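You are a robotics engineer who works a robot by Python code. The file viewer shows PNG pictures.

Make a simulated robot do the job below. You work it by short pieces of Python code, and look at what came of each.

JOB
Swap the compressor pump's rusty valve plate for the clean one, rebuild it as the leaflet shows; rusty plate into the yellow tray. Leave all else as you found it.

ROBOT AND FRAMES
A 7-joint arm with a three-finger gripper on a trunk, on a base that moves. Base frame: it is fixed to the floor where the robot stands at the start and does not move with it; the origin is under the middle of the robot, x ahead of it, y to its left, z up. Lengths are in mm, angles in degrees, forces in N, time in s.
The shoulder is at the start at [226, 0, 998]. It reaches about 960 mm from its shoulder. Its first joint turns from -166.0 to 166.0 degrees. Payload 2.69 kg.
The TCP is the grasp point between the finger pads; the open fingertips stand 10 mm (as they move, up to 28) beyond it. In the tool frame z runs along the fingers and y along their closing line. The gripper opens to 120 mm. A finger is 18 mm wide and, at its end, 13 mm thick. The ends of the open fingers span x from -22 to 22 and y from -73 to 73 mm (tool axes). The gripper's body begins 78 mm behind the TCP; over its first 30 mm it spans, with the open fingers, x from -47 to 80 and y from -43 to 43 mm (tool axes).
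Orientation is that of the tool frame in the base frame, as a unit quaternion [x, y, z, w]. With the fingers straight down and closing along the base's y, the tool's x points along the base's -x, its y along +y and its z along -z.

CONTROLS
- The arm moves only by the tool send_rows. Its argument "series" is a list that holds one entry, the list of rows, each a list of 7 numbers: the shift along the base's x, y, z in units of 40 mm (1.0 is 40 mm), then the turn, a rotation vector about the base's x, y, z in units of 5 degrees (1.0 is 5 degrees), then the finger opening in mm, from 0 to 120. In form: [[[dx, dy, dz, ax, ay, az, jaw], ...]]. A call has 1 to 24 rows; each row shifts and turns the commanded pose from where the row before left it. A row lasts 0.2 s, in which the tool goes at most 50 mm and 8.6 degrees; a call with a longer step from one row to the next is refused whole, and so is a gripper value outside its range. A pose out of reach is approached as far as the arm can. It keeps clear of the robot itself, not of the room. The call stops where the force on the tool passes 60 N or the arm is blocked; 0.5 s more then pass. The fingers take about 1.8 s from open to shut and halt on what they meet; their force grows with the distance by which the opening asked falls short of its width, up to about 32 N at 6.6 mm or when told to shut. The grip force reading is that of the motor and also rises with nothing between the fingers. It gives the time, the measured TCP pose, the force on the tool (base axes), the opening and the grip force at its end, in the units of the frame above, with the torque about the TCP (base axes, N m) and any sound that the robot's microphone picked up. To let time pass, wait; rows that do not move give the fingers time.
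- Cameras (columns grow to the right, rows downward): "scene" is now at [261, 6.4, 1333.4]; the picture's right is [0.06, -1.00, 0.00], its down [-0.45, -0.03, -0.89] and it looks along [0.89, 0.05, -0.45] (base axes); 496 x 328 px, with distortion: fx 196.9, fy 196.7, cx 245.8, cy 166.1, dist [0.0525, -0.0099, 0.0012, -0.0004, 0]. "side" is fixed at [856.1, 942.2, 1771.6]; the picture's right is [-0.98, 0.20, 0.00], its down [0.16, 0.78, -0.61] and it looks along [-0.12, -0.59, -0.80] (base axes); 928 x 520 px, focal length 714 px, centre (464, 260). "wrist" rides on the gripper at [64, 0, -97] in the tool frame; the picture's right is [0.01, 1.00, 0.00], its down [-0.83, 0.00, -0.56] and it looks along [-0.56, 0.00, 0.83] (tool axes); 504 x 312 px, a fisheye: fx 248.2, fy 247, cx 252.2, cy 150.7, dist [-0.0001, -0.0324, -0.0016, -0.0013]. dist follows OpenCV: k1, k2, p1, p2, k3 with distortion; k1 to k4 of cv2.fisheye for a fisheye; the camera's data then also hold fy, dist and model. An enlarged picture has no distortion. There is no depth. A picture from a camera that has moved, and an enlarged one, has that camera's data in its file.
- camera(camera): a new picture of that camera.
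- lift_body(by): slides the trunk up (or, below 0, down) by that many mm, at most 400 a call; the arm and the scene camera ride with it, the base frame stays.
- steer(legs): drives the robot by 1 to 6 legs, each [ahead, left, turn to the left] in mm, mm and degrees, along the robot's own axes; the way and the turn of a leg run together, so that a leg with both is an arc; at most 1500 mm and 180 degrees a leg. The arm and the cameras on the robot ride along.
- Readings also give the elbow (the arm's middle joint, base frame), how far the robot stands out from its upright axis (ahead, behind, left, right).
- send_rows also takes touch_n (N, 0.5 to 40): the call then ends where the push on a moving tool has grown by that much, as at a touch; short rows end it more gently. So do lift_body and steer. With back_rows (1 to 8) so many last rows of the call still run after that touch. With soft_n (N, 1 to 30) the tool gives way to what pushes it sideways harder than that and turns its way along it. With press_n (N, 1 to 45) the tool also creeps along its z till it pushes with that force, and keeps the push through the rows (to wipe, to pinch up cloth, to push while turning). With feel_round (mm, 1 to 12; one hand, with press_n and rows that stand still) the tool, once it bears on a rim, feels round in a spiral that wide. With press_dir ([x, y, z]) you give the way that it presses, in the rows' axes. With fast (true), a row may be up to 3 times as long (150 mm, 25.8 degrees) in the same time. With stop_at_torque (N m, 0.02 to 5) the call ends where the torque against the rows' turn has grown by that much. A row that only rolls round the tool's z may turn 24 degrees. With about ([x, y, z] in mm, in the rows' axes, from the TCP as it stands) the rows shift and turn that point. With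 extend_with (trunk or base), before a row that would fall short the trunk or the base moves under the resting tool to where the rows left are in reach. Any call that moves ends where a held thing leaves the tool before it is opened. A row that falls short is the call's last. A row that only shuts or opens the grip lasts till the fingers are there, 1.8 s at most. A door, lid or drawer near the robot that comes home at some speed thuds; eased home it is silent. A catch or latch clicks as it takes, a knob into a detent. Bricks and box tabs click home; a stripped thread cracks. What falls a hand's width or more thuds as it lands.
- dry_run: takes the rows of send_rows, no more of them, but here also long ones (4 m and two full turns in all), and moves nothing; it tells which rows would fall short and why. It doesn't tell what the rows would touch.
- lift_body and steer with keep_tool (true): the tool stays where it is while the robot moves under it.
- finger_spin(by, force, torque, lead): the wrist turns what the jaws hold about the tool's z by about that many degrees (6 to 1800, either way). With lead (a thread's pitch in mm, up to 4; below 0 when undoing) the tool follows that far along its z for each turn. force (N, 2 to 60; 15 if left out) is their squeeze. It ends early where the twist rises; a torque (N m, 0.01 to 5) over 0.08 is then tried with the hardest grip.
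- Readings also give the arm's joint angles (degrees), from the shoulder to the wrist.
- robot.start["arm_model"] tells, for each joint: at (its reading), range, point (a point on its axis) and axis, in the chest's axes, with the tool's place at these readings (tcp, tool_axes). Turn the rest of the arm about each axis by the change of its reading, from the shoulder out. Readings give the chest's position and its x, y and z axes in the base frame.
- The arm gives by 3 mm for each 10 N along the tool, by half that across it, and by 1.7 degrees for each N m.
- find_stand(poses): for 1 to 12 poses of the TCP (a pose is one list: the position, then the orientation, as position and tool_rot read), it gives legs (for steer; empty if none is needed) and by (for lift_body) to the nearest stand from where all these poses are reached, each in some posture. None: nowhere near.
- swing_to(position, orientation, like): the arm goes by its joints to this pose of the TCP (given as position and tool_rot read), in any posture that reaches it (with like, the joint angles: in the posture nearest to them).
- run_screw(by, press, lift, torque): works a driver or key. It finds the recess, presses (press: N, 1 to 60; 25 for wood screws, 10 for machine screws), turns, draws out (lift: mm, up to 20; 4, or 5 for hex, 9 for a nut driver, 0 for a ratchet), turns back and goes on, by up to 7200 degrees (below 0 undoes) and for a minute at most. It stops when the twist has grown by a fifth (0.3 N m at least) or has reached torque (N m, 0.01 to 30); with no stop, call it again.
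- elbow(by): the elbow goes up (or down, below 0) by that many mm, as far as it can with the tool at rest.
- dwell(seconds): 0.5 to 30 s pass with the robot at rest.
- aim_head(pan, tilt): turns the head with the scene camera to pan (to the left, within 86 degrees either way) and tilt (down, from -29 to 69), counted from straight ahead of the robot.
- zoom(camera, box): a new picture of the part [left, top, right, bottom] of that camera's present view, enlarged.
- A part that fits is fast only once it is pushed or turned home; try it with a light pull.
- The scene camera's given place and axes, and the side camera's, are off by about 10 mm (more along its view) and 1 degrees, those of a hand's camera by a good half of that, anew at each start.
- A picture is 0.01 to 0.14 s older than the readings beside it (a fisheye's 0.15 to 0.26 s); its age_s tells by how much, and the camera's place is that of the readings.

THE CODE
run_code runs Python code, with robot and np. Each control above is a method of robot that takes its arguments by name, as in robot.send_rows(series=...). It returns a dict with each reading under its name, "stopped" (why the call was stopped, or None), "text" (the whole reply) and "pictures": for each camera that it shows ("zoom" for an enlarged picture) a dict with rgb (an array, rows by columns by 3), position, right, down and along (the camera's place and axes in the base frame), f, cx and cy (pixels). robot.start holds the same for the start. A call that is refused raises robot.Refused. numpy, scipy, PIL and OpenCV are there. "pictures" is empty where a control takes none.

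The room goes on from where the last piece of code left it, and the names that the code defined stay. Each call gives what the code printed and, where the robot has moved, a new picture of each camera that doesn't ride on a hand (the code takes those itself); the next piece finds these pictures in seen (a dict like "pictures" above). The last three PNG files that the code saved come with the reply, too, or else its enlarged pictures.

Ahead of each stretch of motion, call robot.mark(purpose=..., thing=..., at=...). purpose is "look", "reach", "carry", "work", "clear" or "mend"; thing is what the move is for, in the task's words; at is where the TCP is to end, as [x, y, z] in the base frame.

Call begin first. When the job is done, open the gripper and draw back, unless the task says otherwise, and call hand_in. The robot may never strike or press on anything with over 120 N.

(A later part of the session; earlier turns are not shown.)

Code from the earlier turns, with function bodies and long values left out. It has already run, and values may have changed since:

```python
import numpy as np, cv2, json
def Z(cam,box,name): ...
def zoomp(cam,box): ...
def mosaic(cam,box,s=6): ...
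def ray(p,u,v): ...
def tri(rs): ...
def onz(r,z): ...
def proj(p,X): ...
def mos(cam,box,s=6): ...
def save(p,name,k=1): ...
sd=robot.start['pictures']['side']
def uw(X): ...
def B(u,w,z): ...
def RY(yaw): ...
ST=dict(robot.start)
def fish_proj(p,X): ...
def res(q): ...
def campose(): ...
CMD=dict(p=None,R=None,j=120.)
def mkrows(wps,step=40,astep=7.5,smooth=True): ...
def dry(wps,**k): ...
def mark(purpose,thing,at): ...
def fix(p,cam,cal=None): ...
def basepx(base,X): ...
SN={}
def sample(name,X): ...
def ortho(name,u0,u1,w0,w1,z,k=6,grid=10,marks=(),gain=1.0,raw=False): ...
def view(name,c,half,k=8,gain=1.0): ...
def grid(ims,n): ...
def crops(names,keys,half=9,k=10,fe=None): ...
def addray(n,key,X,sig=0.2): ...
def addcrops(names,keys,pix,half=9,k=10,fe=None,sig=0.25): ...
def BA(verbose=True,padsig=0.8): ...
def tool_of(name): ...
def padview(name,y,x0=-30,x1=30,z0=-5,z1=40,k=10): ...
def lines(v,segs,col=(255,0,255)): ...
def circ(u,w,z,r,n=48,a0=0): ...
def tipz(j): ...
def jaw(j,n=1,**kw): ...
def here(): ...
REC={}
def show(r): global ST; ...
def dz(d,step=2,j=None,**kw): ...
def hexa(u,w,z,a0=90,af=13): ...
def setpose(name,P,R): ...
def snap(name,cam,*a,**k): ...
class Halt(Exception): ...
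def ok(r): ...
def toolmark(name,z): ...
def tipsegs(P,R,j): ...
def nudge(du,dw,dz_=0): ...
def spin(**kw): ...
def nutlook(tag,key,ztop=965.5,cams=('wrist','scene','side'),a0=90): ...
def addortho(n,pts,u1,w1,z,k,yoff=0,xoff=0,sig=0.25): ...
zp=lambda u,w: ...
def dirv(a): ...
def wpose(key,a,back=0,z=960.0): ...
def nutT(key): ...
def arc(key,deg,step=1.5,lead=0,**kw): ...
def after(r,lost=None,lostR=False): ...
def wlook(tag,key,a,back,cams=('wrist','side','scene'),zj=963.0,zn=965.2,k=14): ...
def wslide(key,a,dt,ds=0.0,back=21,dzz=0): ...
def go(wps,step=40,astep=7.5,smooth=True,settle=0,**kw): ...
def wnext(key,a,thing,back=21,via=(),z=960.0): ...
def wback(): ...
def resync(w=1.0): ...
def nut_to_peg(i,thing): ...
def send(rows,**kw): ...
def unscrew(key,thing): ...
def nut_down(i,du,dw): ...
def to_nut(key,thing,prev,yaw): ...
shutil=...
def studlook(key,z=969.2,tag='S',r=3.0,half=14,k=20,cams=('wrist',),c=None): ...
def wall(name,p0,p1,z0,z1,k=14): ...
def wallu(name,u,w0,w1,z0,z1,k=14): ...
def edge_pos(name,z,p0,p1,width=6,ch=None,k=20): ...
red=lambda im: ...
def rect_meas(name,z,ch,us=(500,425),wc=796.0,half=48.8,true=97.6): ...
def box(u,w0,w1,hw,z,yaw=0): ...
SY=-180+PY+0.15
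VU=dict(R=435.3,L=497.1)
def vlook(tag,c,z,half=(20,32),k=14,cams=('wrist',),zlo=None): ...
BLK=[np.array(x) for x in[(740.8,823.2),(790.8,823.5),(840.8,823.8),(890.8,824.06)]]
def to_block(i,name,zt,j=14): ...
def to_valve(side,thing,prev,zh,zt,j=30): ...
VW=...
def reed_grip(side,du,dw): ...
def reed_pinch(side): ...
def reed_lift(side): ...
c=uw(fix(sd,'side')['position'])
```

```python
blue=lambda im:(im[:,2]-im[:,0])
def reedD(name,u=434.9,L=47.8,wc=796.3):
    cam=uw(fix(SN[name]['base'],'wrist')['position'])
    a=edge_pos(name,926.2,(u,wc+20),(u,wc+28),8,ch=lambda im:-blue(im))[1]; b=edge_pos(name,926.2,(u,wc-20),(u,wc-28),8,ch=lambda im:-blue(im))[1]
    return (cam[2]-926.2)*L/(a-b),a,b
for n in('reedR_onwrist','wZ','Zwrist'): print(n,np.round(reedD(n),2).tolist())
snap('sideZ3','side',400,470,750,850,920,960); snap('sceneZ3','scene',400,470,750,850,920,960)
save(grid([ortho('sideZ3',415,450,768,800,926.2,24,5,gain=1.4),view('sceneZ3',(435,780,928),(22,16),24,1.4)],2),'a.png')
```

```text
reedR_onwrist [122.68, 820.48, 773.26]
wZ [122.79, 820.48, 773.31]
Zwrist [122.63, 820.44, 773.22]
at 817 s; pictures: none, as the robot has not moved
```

View /workdir/runs/start0/a.png

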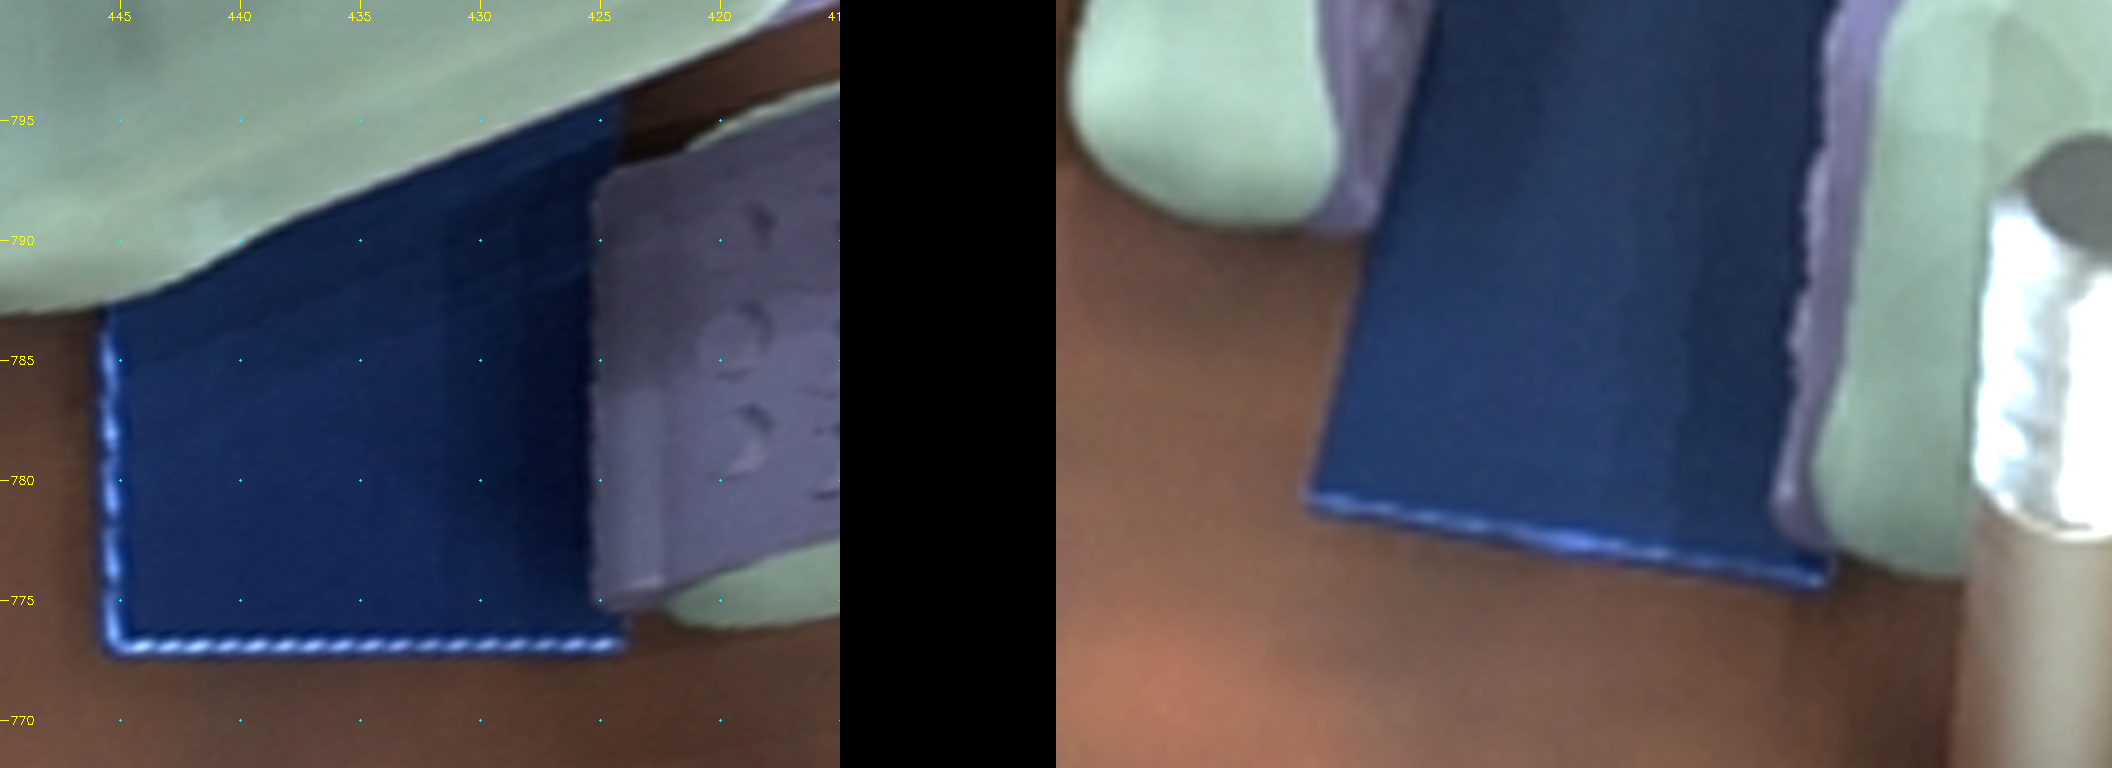

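```python
r=jaw(25.5)
r=send([[0,0,0,0,0,0,25.5]]*7,press_n=8)
vlook('Z4',(VU['R'],VW['R']),926.2); shutil.copy('a.png','b.png')
print(np.round(reedD('Z4wrist'),2).tolist())
snap('sideZ4','side',400,470,750,850,920,960); snap('sceneZ4','scene',400,470,750,850,920,960)
save(grid([ortho('sideZ4',415,450,768,800,926.2,24,5,gain=1.4),view('sceneZ4',(435,780,928),(22,16),20,1.4)],2),'c.png')
```

```text
t818.1 read [435.2, 795.5, 955.7] F [0.6, -0.0, 0.3] T [0.01, -0.0, 0.01] g 26.1 0.0 J [57, 109, -63, 128, -58, 98, 77]
    mean force: [0.16, 0.47, 0.28]
    est [434.9, 796.05, 955.09] rot [0.1, -0.01, 179.83] resid [-0.5, -0.2, 1.7] [-0.03, -0.07, 0.08]
t819.8 read [435.5, 795.7, 955.0] F [-0.4, 0.4, 8.3] T [0.03, -0.04, -0.02] g 26.1 0.1 J [57, 109, -64, 128, -58, 97, 77]
    mean force: [0.19, -0.51, 6.88]
    est [434.9, 796.05, 953.16] rot [0.1, -0.02, 179.84] resid [0.1, 0.1, -1.9] [-0.09, -0.03, 0.08]
axis [434.87, 796.06, 926.2] camera [436.26, 858.52, 1046.77]
[122.71, 820.49, 773.52]
at 820 s; pictures: scene, side, a.png, b.png, c.png
```

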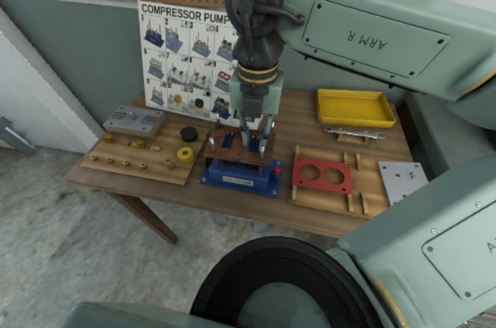

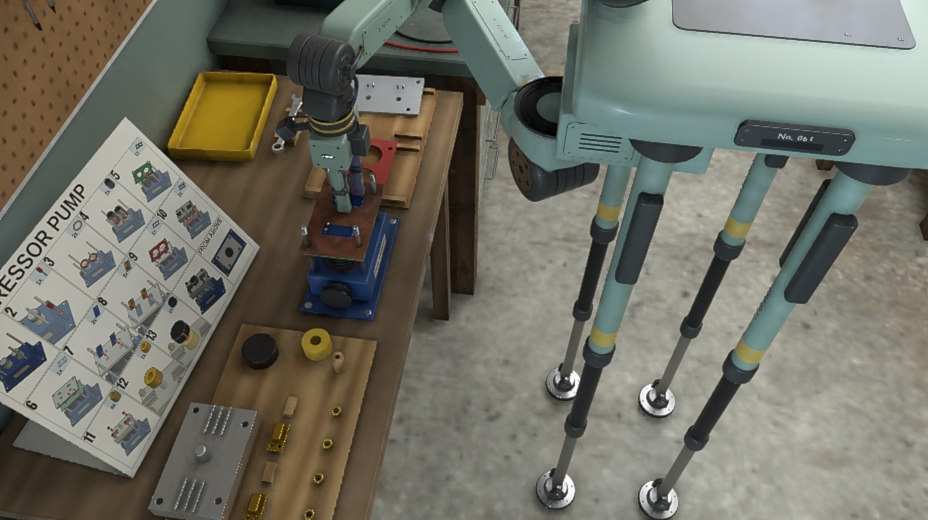

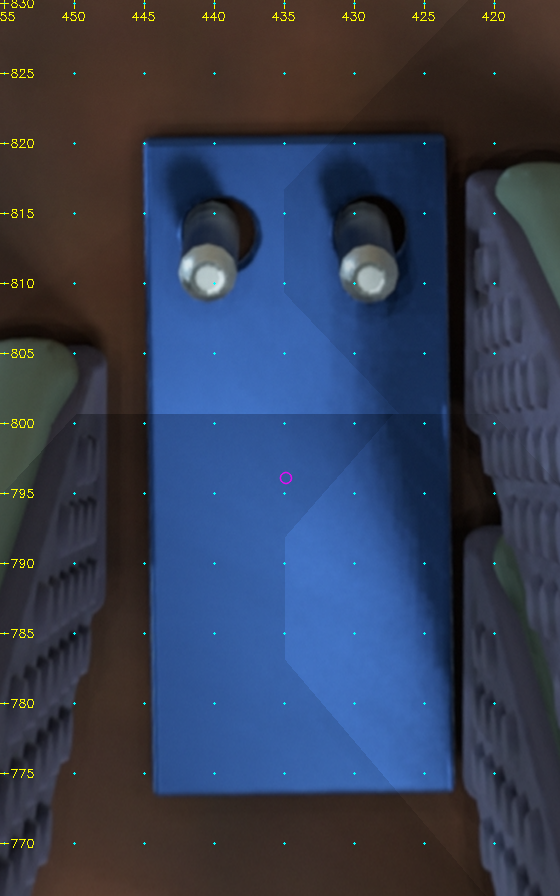

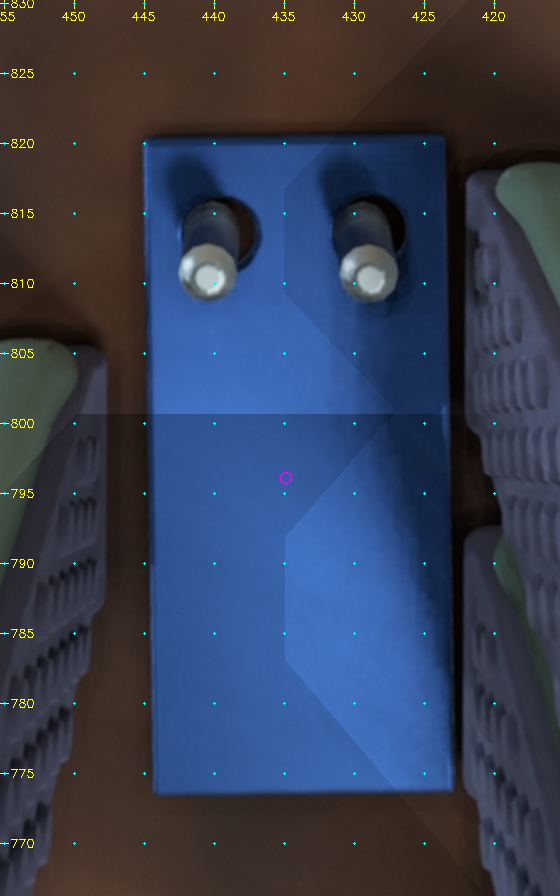

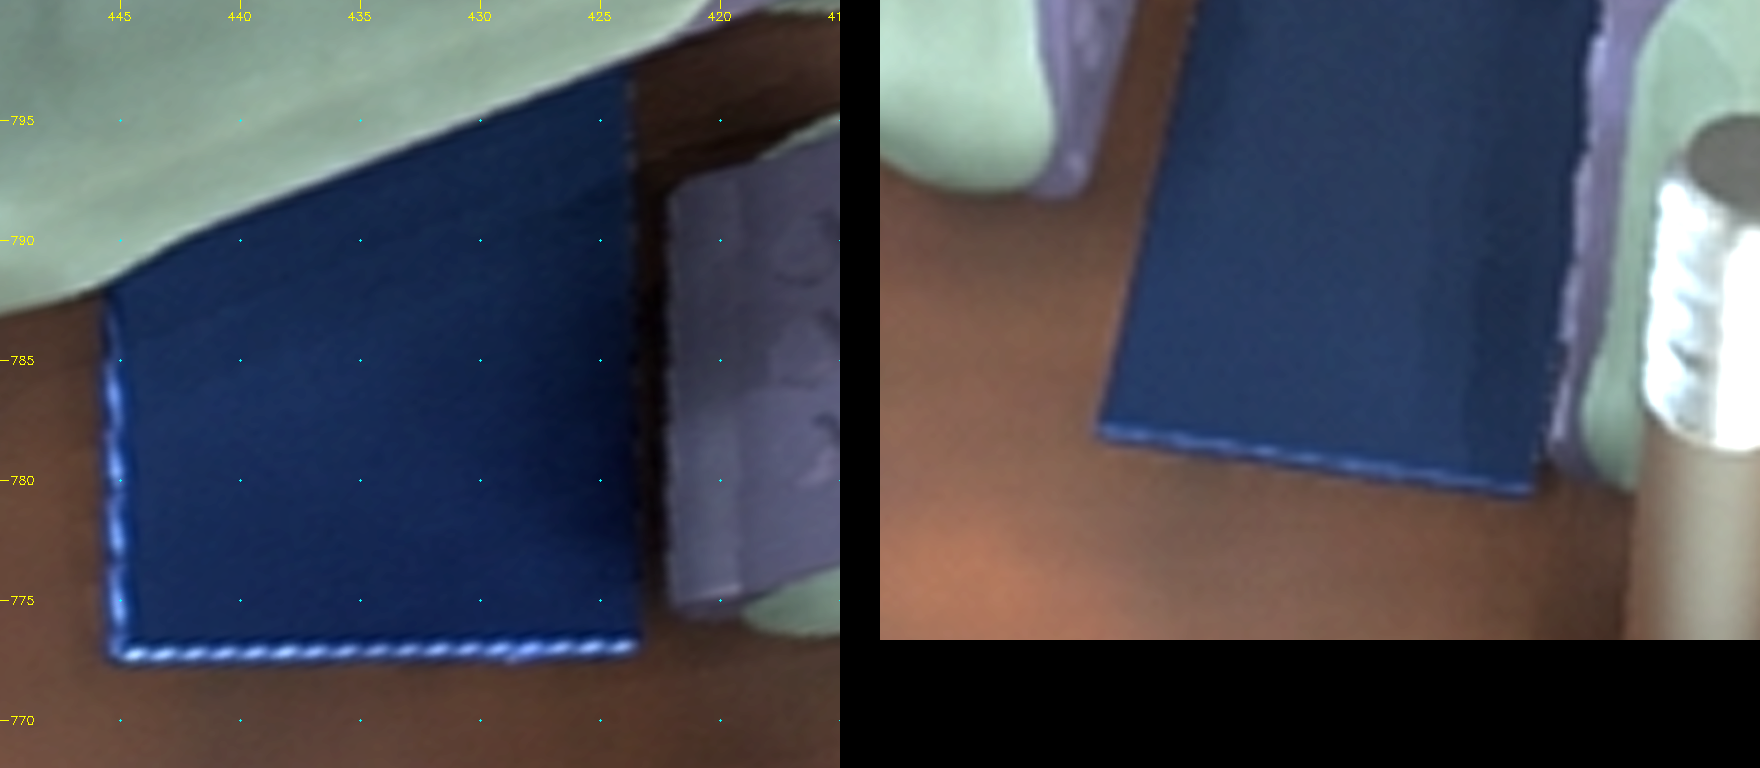

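```python
r=send([[0,0,0,0,0,0,25.5]]*5+[[0,0,0,0,0,0,21.5]]*3,press_n=20)
vlook('Z5',(VU['R'],VW['R']),926.2)
print(np.round(reedD('Z5wrist'),2).tolist())
snap('sideZ5','side',400,470,750,850,920,960)
save(grid([ortho('sideZ5',415,450,768,800,926.2,20,5,gain=1.4)],1),'c.png')
```

```text
t821.8 read [435.4, 795.5, 954.7] F [-1.0, 0.2, 19.6] T [0.14, -0.09, 0.03] g 21.3 3.9 J [57, 109, -64, 128, -59, 97, 77]
    mean force: [0.05, -1.31, 18.9]
    est [434.9, 796.05, 949.26] rot [0.1, -0.02, 179.84] resid [0.0, -0.1, -3.9] [-0.12, -0.03, 0.07]
axis [434.87, 796.05, 926.2] camera [436.26, 858.52, 1042.88]
[121.91, 821.71, 775.96]
at 822 s; pictures: scene, side, a.png, c.png
```

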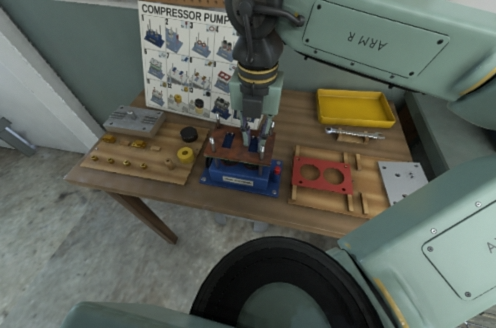

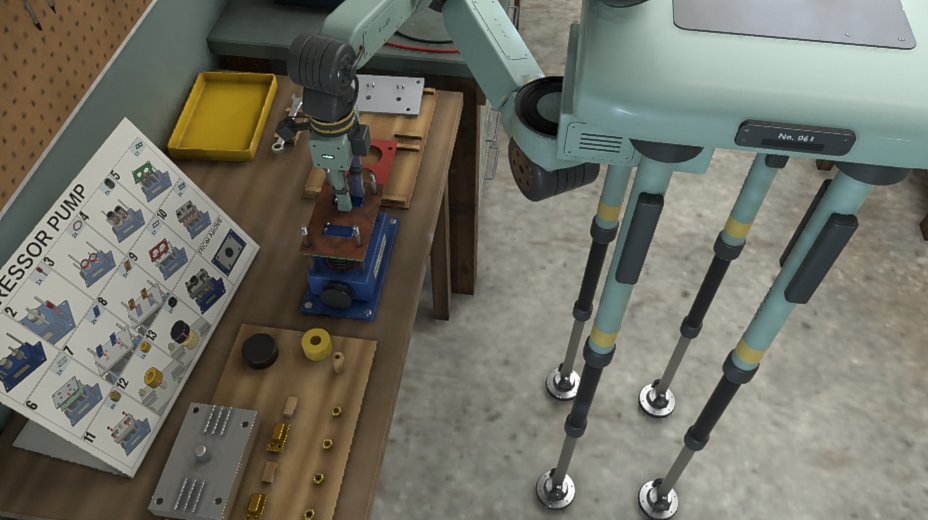

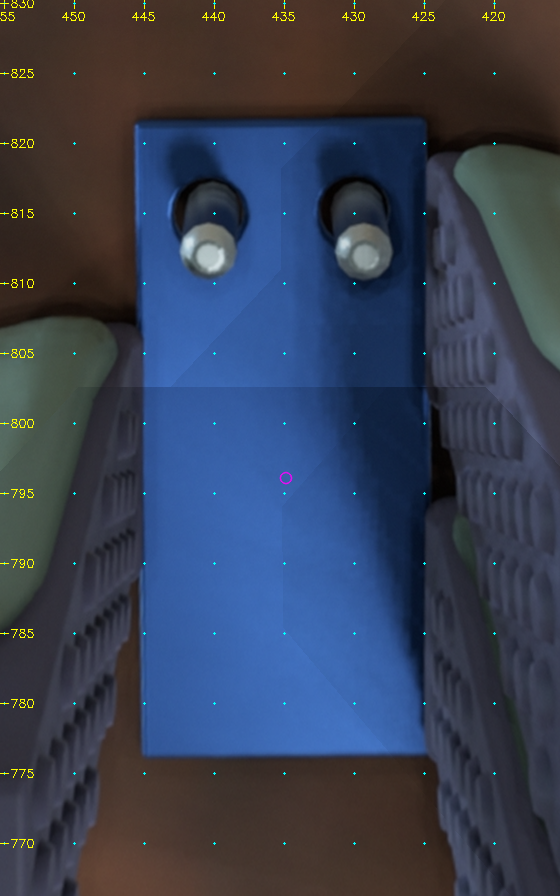

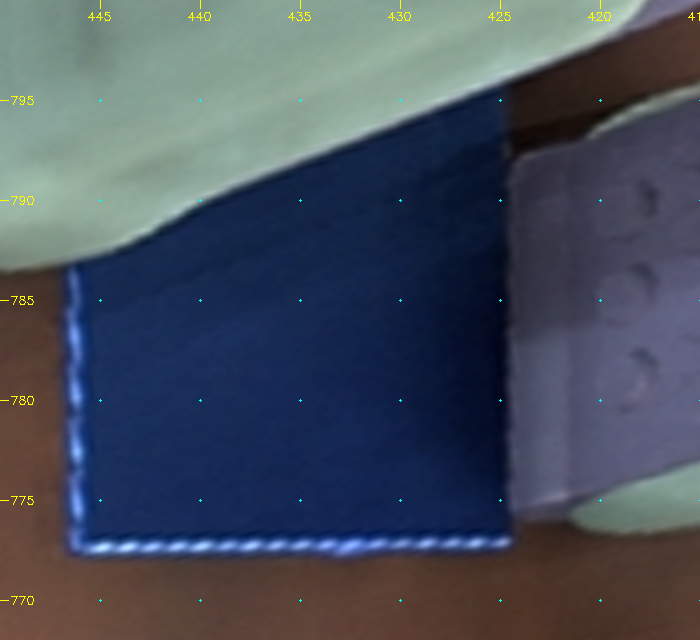

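```python
REC['reedR_on']=(here(),CMD['R'])
mark('carry','right reed',(*BLK[2],841))
r=send([[0,0,1.5/40,0,0,0,21.5]]*6+[[0,0,2.2/40,0,0,0,21.5]]*6)
CMD['p'][2]=(campose()[0][2]+r['position'][2])/2
u=VU['R']; snap('sideZ','side',u-25,u+25,765,830,920,960); snap('sceneZ','scene',u-25,u+25,765,830,920,960)
save(grid([view(n,(u,797,935),38,7,1.2) for n in('sideZ','sceneZ')],2),'a.png')
```

```text
t823.7 read [434.6, 796.5, 957.8] F [-0.2, 0.2, -0.3] T [-0.01, -0.02, -0.03] g 20.8 0.1 J [57, 110, -63, 128, -58, 97, 77]
    stopped in row 8: the held thing left the tool; the commanded pose is now the measured one
    est [434.64, 796.66, 957.99] rot [0.12, -0.03, 179.84] resid [-0.3, 0.6, -13.5] [-0.12, -0.13, 0.06]
at 824 s; pictures: scene, side, a.png
```

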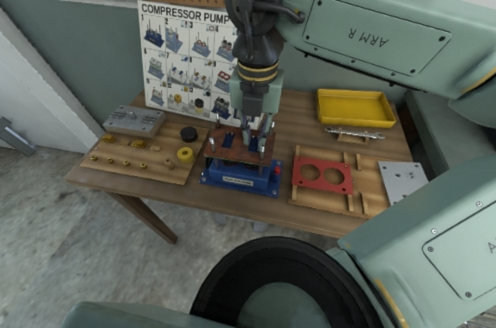

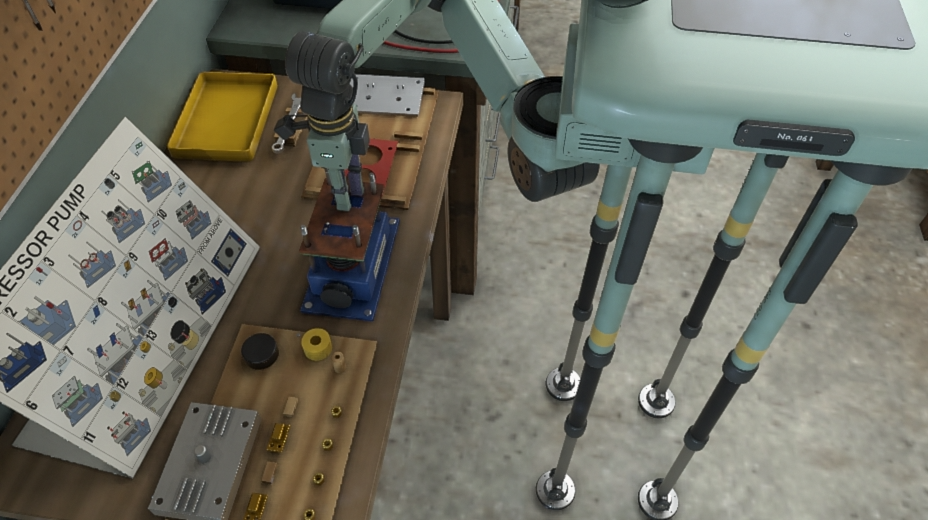

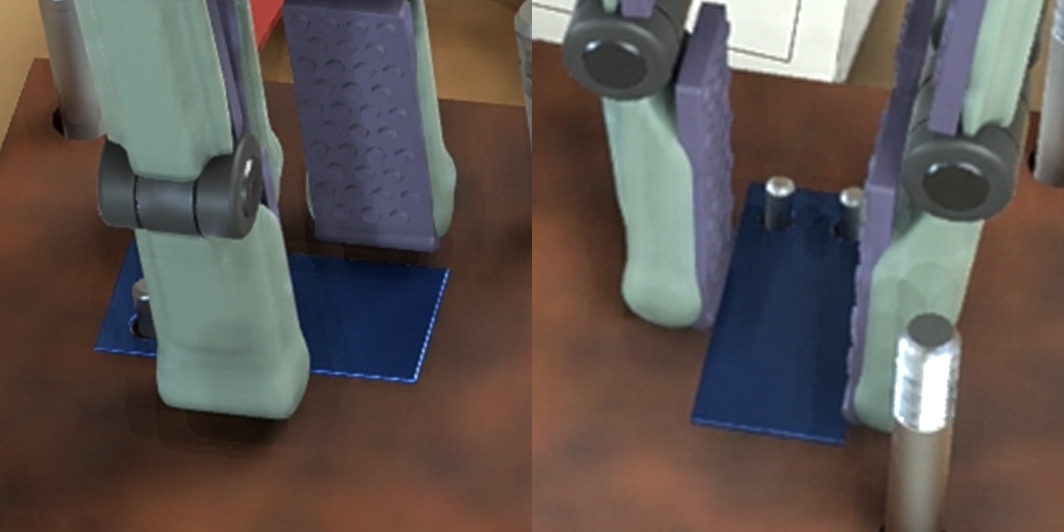

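```python
mark('mend','right reed',(434.7,796.5,954.5))
h=here()
ok(go([((434.6,796.5,956),SY,26)],step=2,smooth=False))
r=send([[0,0,0,0,0,0,26]]*9+[[0,0,0,0,0,0,20.2]]*3,press_n=42)
vlook('Z6',(VU['R'],VW['R']),926.2)
print(np.round(reedD('Z6wrist'),2).tolist())
snap('sideZ6','side',400,470,750,850,920,960)
save(grid([ortho(n,415,450,768,800,926.2,16,5,gain=1.5) for n in('sideZ4','sideZ5','sideZ6')],3),'c.png')
```

```text
t824.4 read [435.9, 796.1, 955.7] F [0.3, -0.2, 0.8] T [0.01, -0.03, 0.01] g 26.0 0.1 J [57, 109, -64, 128, -58, 97, 77]
    est [434.98, 796.12, 955.77] rot [0.02, -0.01, 179.8] resid [0.7, -0.7, -0.4] [-0.1, -0.12, 0.18]
t827.4 read [435.0, 797.0, 955.2] F [-0.8, 1.7, 4.2] T [-0.03, 0.0, -0.04] g 16.8 0.0 J [57, 110, -64, 128, -58, 97, 77]
    mean force: [-0.03, -2.11, 36.27] | stopped in row 11: the held thing left the tool; the commanded pose is now the measured one
    est [434.82, 797.33, 945.0] rot [0.07, -0.03, 179.81] resid [-0.2, 1.2, -10.8] [-0.12, -0.42, 0.24]
axis [434.81, 797.33, 926.2] camera [436.12, 859.78, 1038.62]
[100.19, 822.39, 768.76]
at 828 s; pictures: scene, side, a.png, c.png
```

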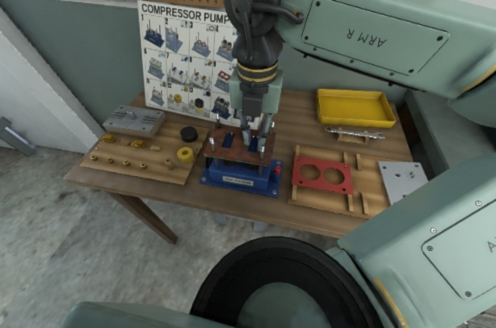

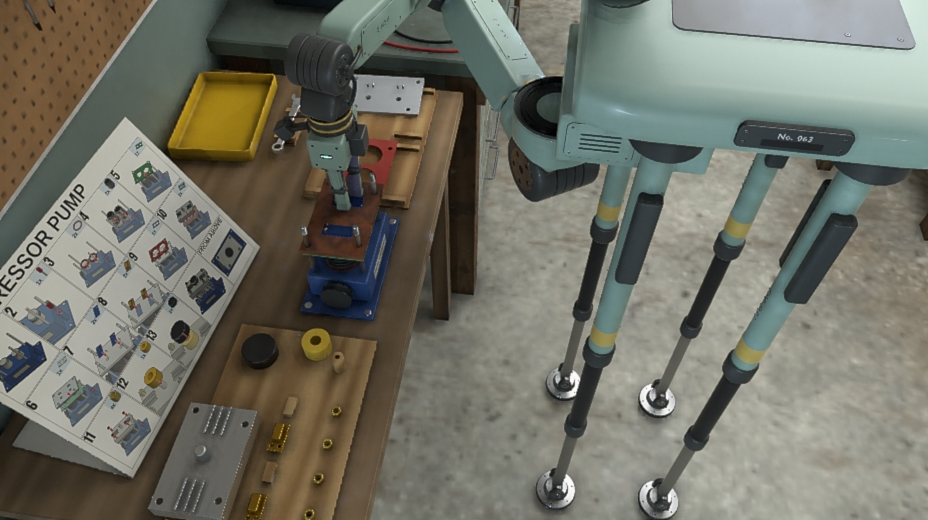

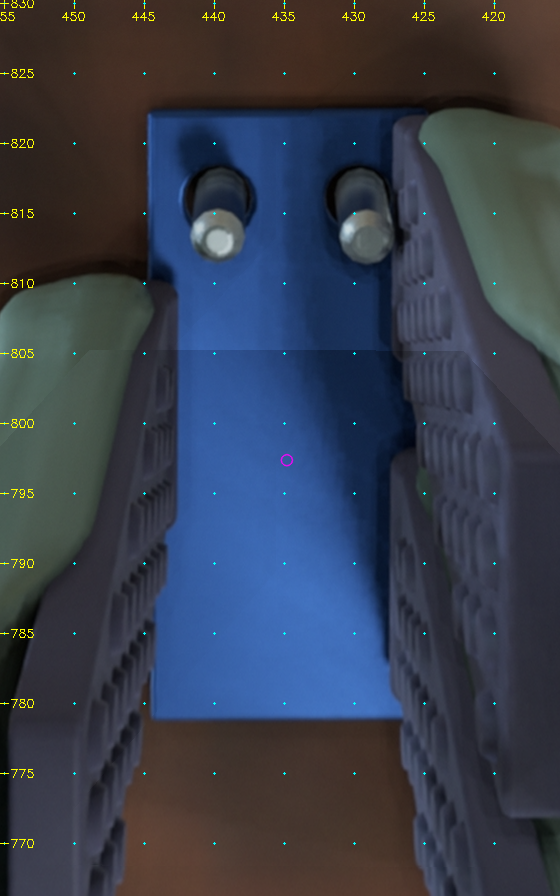

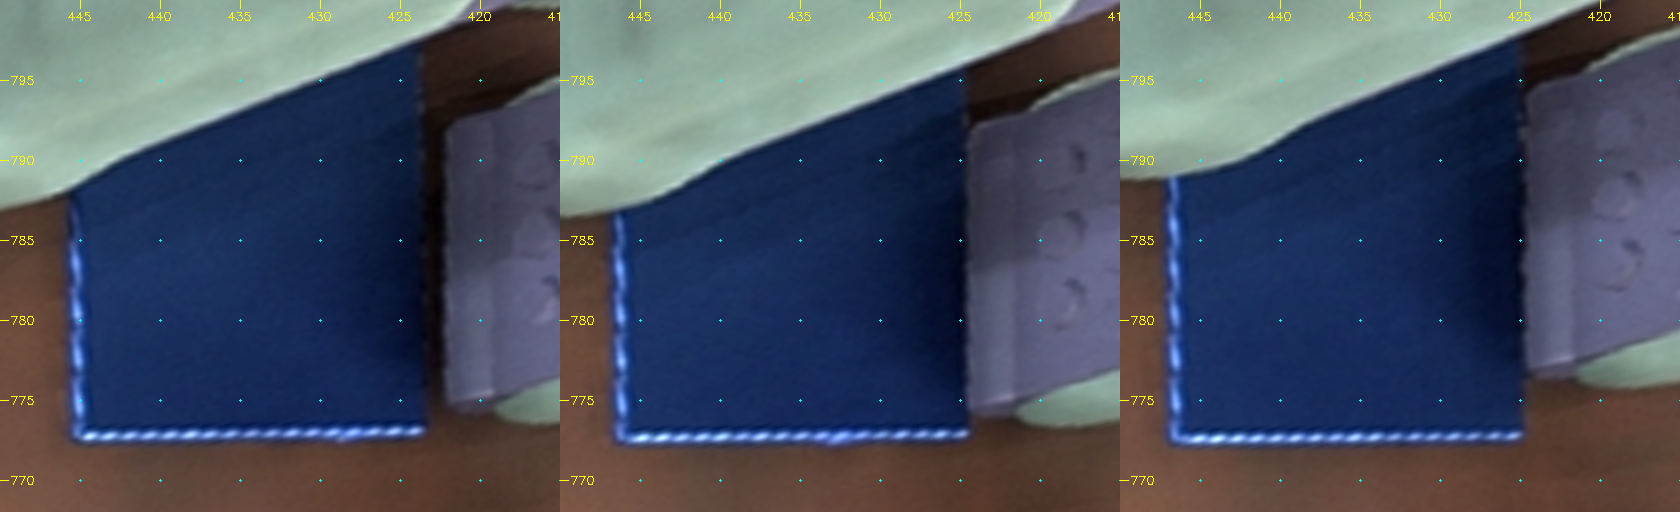

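```python
CMD['p'][2]=(campose()[0][2]+ST['position'][2])/2
mark('mend','right reed',(434.8,796.5,954.5))
h=here()
ok(go([((h[0],h[1]-0.6,955.8),SY,25.5)],step=2,smooth=False,settle=1))
r=ok(send([[0,0,0,0,0,0,25.5]]*7+[[0,0,0,0,0,0,21.5]]*3,press_n=20))
def fixz(): CMD['p'][2]=(campose()[0][2]+ST['position'][2])/2
fixz(); snap('sideZ7','side',400,470,750,850,920,960); vlook('Z7',(VU['R'],VW['R']),926.2); shutil.copy('a.png','b.png')
if r['grip_force']>1.0:
    r=ok(send([[0,0,0,0,0,0,21.5]]*8,press_n=44))
    fixz(); snap('sideZ8','side',400,470,750,850,920,960); vlook('Z8',(VU['R'],VW['R']),926.2)
    save(grid([ortho(n,415,450,768,800,926.2,20,5,gain=1.5) for n in('sideZ7','sideZ8')],2),'c.png')
```

```text
t828.9 read [436.5, 796.3, 953.8] F [-1.3, 0.6, 4.6] T [0.01, 0.04, 0.0] g 25.5 0.0 J [57, 110, -64, 128, -58, 97, 77]
    est [434.82, 796.73, 955.8] rot [0.0, -0.0, 179.78] (loaded)
t832.0 read [437.0, 796.1, 953.6] F [-1.0, 0.1, 20.6] T [0.14, -0.06, 0.02] g 20.3 1.7 J [57, 110, -64, 128, -59, 97, 77]
    mean force: [0.13, -0.84, 18.88]
    est [435.82, 796.34, 948.7] rot [0.0, -0.0, 179.78] resid [1.3, -0.5, -7.1] [-0.24, -0.01, 0.1]
axis [435.82, 796.34, 926.2] camera [437.01, 858.82, 1047.97]
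t833.9 read [435.7, 797.9, 954.2] F [-1.8, 0.9, 46.3] T [0.28, -0.15, 0.03] g 20.3 0.9 J [57, 110, -64, 128, -59, 97, 77]
    mean force: [0.38, -2.6, 40.5]
    est [435.84, 796.39, 942.7] rot [0.0, -0.0, 179.78] resid [0.1, 0.4, -11.7] [-0.36, -0.02, 0.11]
axis [435.84, 796.39, 926.2] camera [437.03, 858.88, 1048.44]
at 834 s; pictures: scene, side, b.png, a.png, c.png
```

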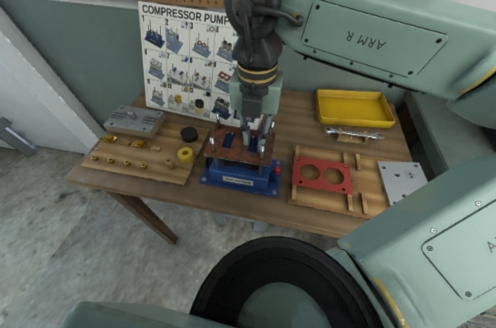

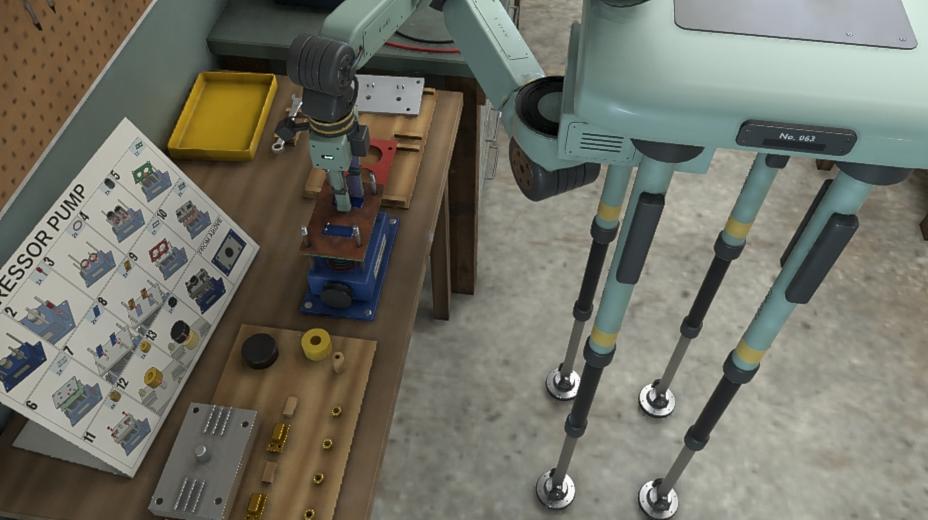

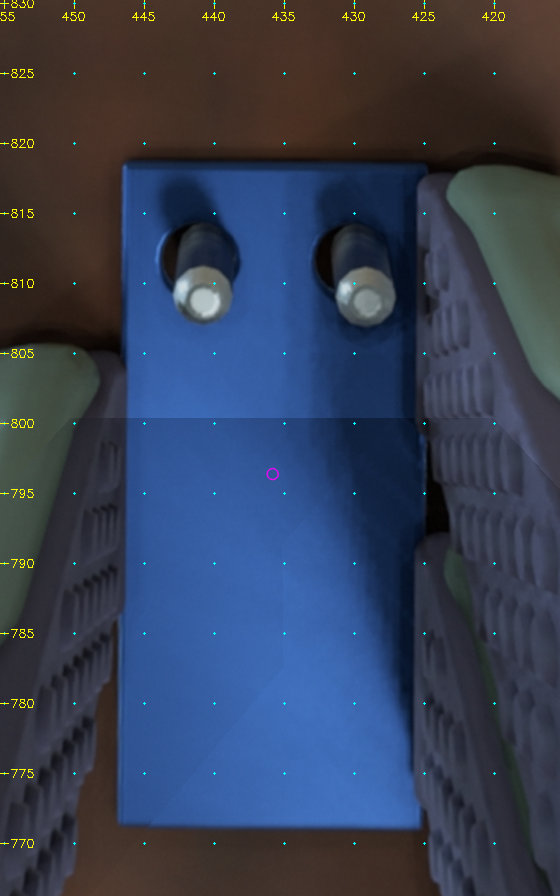

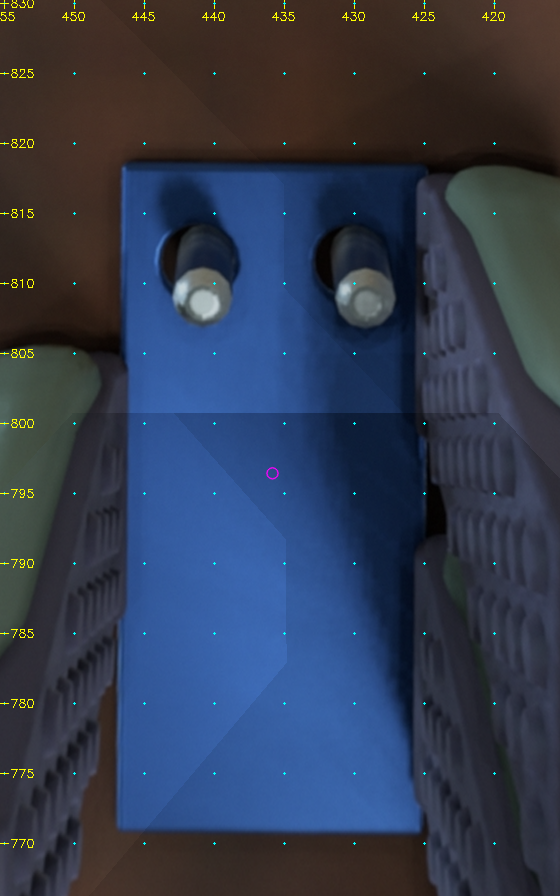

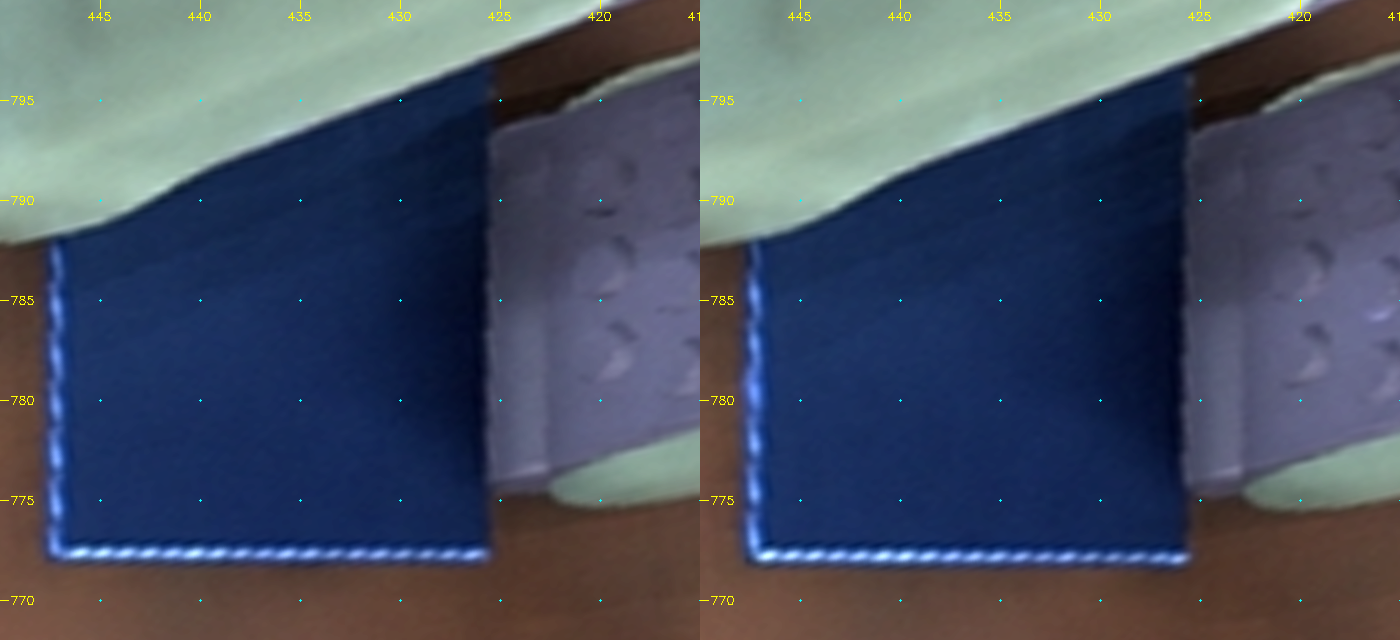

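```python
import inspect
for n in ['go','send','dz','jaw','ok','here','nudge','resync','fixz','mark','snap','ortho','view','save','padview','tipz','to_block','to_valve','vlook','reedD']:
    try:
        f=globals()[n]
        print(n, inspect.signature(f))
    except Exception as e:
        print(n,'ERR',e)
print(CMD)
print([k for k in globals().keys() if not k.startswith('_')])
r=robot.camera(camera='wrist')
print(r['text'])
from PIL import Image
Image.fromarray(r['pictures']['wrist']['rgb']).resize((1008,624),Image.LANCZOS).save('a.png')
```

```text
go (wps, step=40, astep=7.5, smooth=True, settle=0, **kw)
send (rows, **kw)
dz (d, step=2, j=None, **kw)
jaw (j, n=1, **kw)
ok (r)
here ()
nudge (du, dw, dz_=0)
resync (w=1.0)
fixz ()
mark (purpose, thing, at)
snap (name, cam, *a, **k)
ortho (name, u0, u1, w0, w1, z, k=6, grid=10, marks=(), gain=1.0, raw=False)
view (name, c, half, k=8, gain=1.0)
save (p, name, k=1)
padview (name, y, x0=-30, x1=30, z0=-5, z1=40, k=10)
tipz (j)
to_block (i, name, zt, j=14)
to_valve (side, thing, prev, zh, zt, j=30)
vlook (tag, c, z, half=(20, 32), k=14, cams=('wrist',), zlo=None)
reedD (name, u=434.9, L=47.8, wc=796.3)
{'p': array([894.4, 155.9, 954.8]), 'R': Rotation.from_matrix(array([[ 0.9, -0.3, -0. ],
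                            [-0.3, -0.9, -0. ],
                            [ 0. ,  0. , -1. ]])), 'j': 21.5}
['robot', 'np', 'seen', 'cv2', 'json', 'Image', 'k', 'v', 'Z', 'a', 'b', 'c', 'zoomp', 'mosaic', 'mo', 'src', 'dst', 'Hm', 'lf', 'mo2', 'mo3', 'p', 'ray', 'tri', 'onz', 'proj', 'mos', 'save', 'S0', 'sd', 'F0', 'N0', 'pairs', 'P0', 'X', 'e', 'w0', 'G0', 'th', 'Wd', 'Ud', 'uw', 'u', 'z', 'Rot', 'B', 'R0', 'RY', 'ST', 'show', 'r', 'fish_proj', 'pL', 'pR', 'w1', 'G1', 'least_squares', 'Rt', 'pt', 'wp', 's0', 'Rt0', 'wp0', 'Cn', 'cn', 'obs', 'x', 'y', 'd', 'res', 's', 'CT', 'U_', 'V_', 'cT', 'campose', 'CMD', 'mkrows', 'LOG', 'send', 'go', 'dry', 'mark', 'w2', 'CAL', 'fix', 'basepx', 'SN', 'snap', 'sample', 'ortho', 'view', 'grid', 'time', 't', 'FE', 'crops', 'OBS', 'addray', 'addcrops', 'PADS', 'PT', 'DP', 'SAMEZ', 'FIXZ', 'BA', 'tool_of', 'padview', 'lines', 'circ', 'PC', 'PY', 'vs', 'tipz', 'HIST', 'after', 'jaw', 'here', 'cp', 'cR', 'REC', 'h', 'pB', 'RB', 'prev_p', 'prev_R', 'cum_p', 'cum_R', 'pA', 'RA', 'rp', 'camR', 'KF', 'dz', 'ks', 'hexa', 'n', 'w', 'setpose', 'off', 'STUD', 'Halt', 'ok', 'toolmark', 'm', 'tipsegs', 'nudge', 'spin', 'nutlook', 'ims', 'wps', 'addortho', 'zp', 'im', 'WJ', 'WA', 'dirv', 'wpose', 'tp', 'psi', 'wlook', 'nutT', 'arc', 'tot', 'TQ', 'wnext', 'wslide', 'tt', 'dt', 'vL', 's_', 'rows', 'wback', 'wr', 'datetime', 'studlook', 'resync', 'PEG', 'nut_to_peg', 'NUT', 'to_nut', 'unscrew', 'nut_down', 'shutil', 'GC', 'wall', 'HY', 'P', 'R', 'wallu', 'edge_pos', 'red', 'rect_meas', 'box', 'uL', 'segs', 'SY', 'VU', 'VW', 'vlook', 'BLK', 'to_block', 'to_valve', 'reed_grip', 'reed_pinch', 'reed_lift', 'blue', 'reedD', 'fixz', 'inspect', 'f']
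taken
at 834 s; pictures: a.png
```

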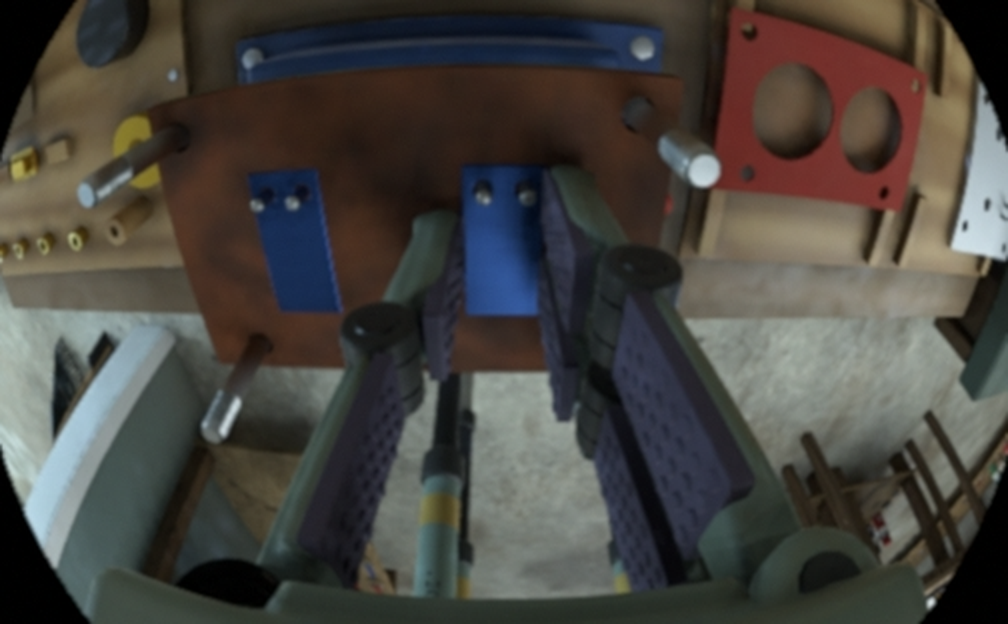

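```python
mark('carry','right reed',(435.8,796.4,961))
for i in range(2):
    r=robot.send_rows(series=[[[0,0,1.5/40,0,0,0,21.5]]*5])
    print(r['text'])
    p=robot.camera(camera='wrist')['pictures']['wrist']
    Image.fromarray(p['rgb'][60:220,200:340]).resize((840,960),Image.LANCZOS).save('ab'[i]+'.png')
    if uw(np.array(r['position']))[2]>959: break
```

```text
time_s: 835.1
position: [895.8, 155.3, 954.3]
tool_rot: [0.986, -0.165, 0.002, 0.001]
wrist_force: [0.3, 1.0, 24.1]
torque: [0.04, 0.17, -0.01]
grip_width: 20.3
grip_force: 0.8
joint angles: [57.2, 109.8, -63.9, 128.0, -58.5, 96.7, 76.8]
elbow: [681.1, -130.9, 1127.9]
joints allow a turn about the tool's z of: [100.0, -260.0]
trunk travel left (down, up): [-570.0, 44.0]
robot x, y, heading: [360.0, 262.3, -19.3]
stands out: [627.0, 306.0, 306.0, 327.0]
chest position: [478.1, 222.7, 993.0]
chest axes: [[0.943, -0.3327, 0.0014], [0.3327, 0.943, 0.0001], [-0.0014, 0.0003, 1.0]]
head pan, tilt: [13.9, 55.1]
time_s: 836.3
position: [896.0, 155.4, 954.5]
tool_rot: [0.986, -0.165, 0.001, 0.001]
wrist_force: [-0.2, -1.2, 5.6]
torque: [-0.01, 0.09, -0.01]
grip_width: 20.3
grip_force: 1.1
joint angles: [57.2, 109.9, -63.8, 128.0, -58.3, 96.8, 76.8]
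elbow: [681.1, -130.9, 1127.9]
joints allow a turn about the tool's z of: [100.0, -250.0]
trunk travel left (down, up): [-570.0, 44.0]
robot x, y, heading: [360.0, 262.3, -19.3]
stands out: [627.0, 306.0, 306.0, 326.0]
chest position: [477.9, 221.4, 991.2]
chest axes: [[0.943, -0.3329, 0.0003], [0.3329, 0.943, 0.0001], [-0.0004, 0.0, 1.0]]
head pan, tilt: [13.9, 55.1]
at 836 s; pictures: scene, side, a.png, b.png
```

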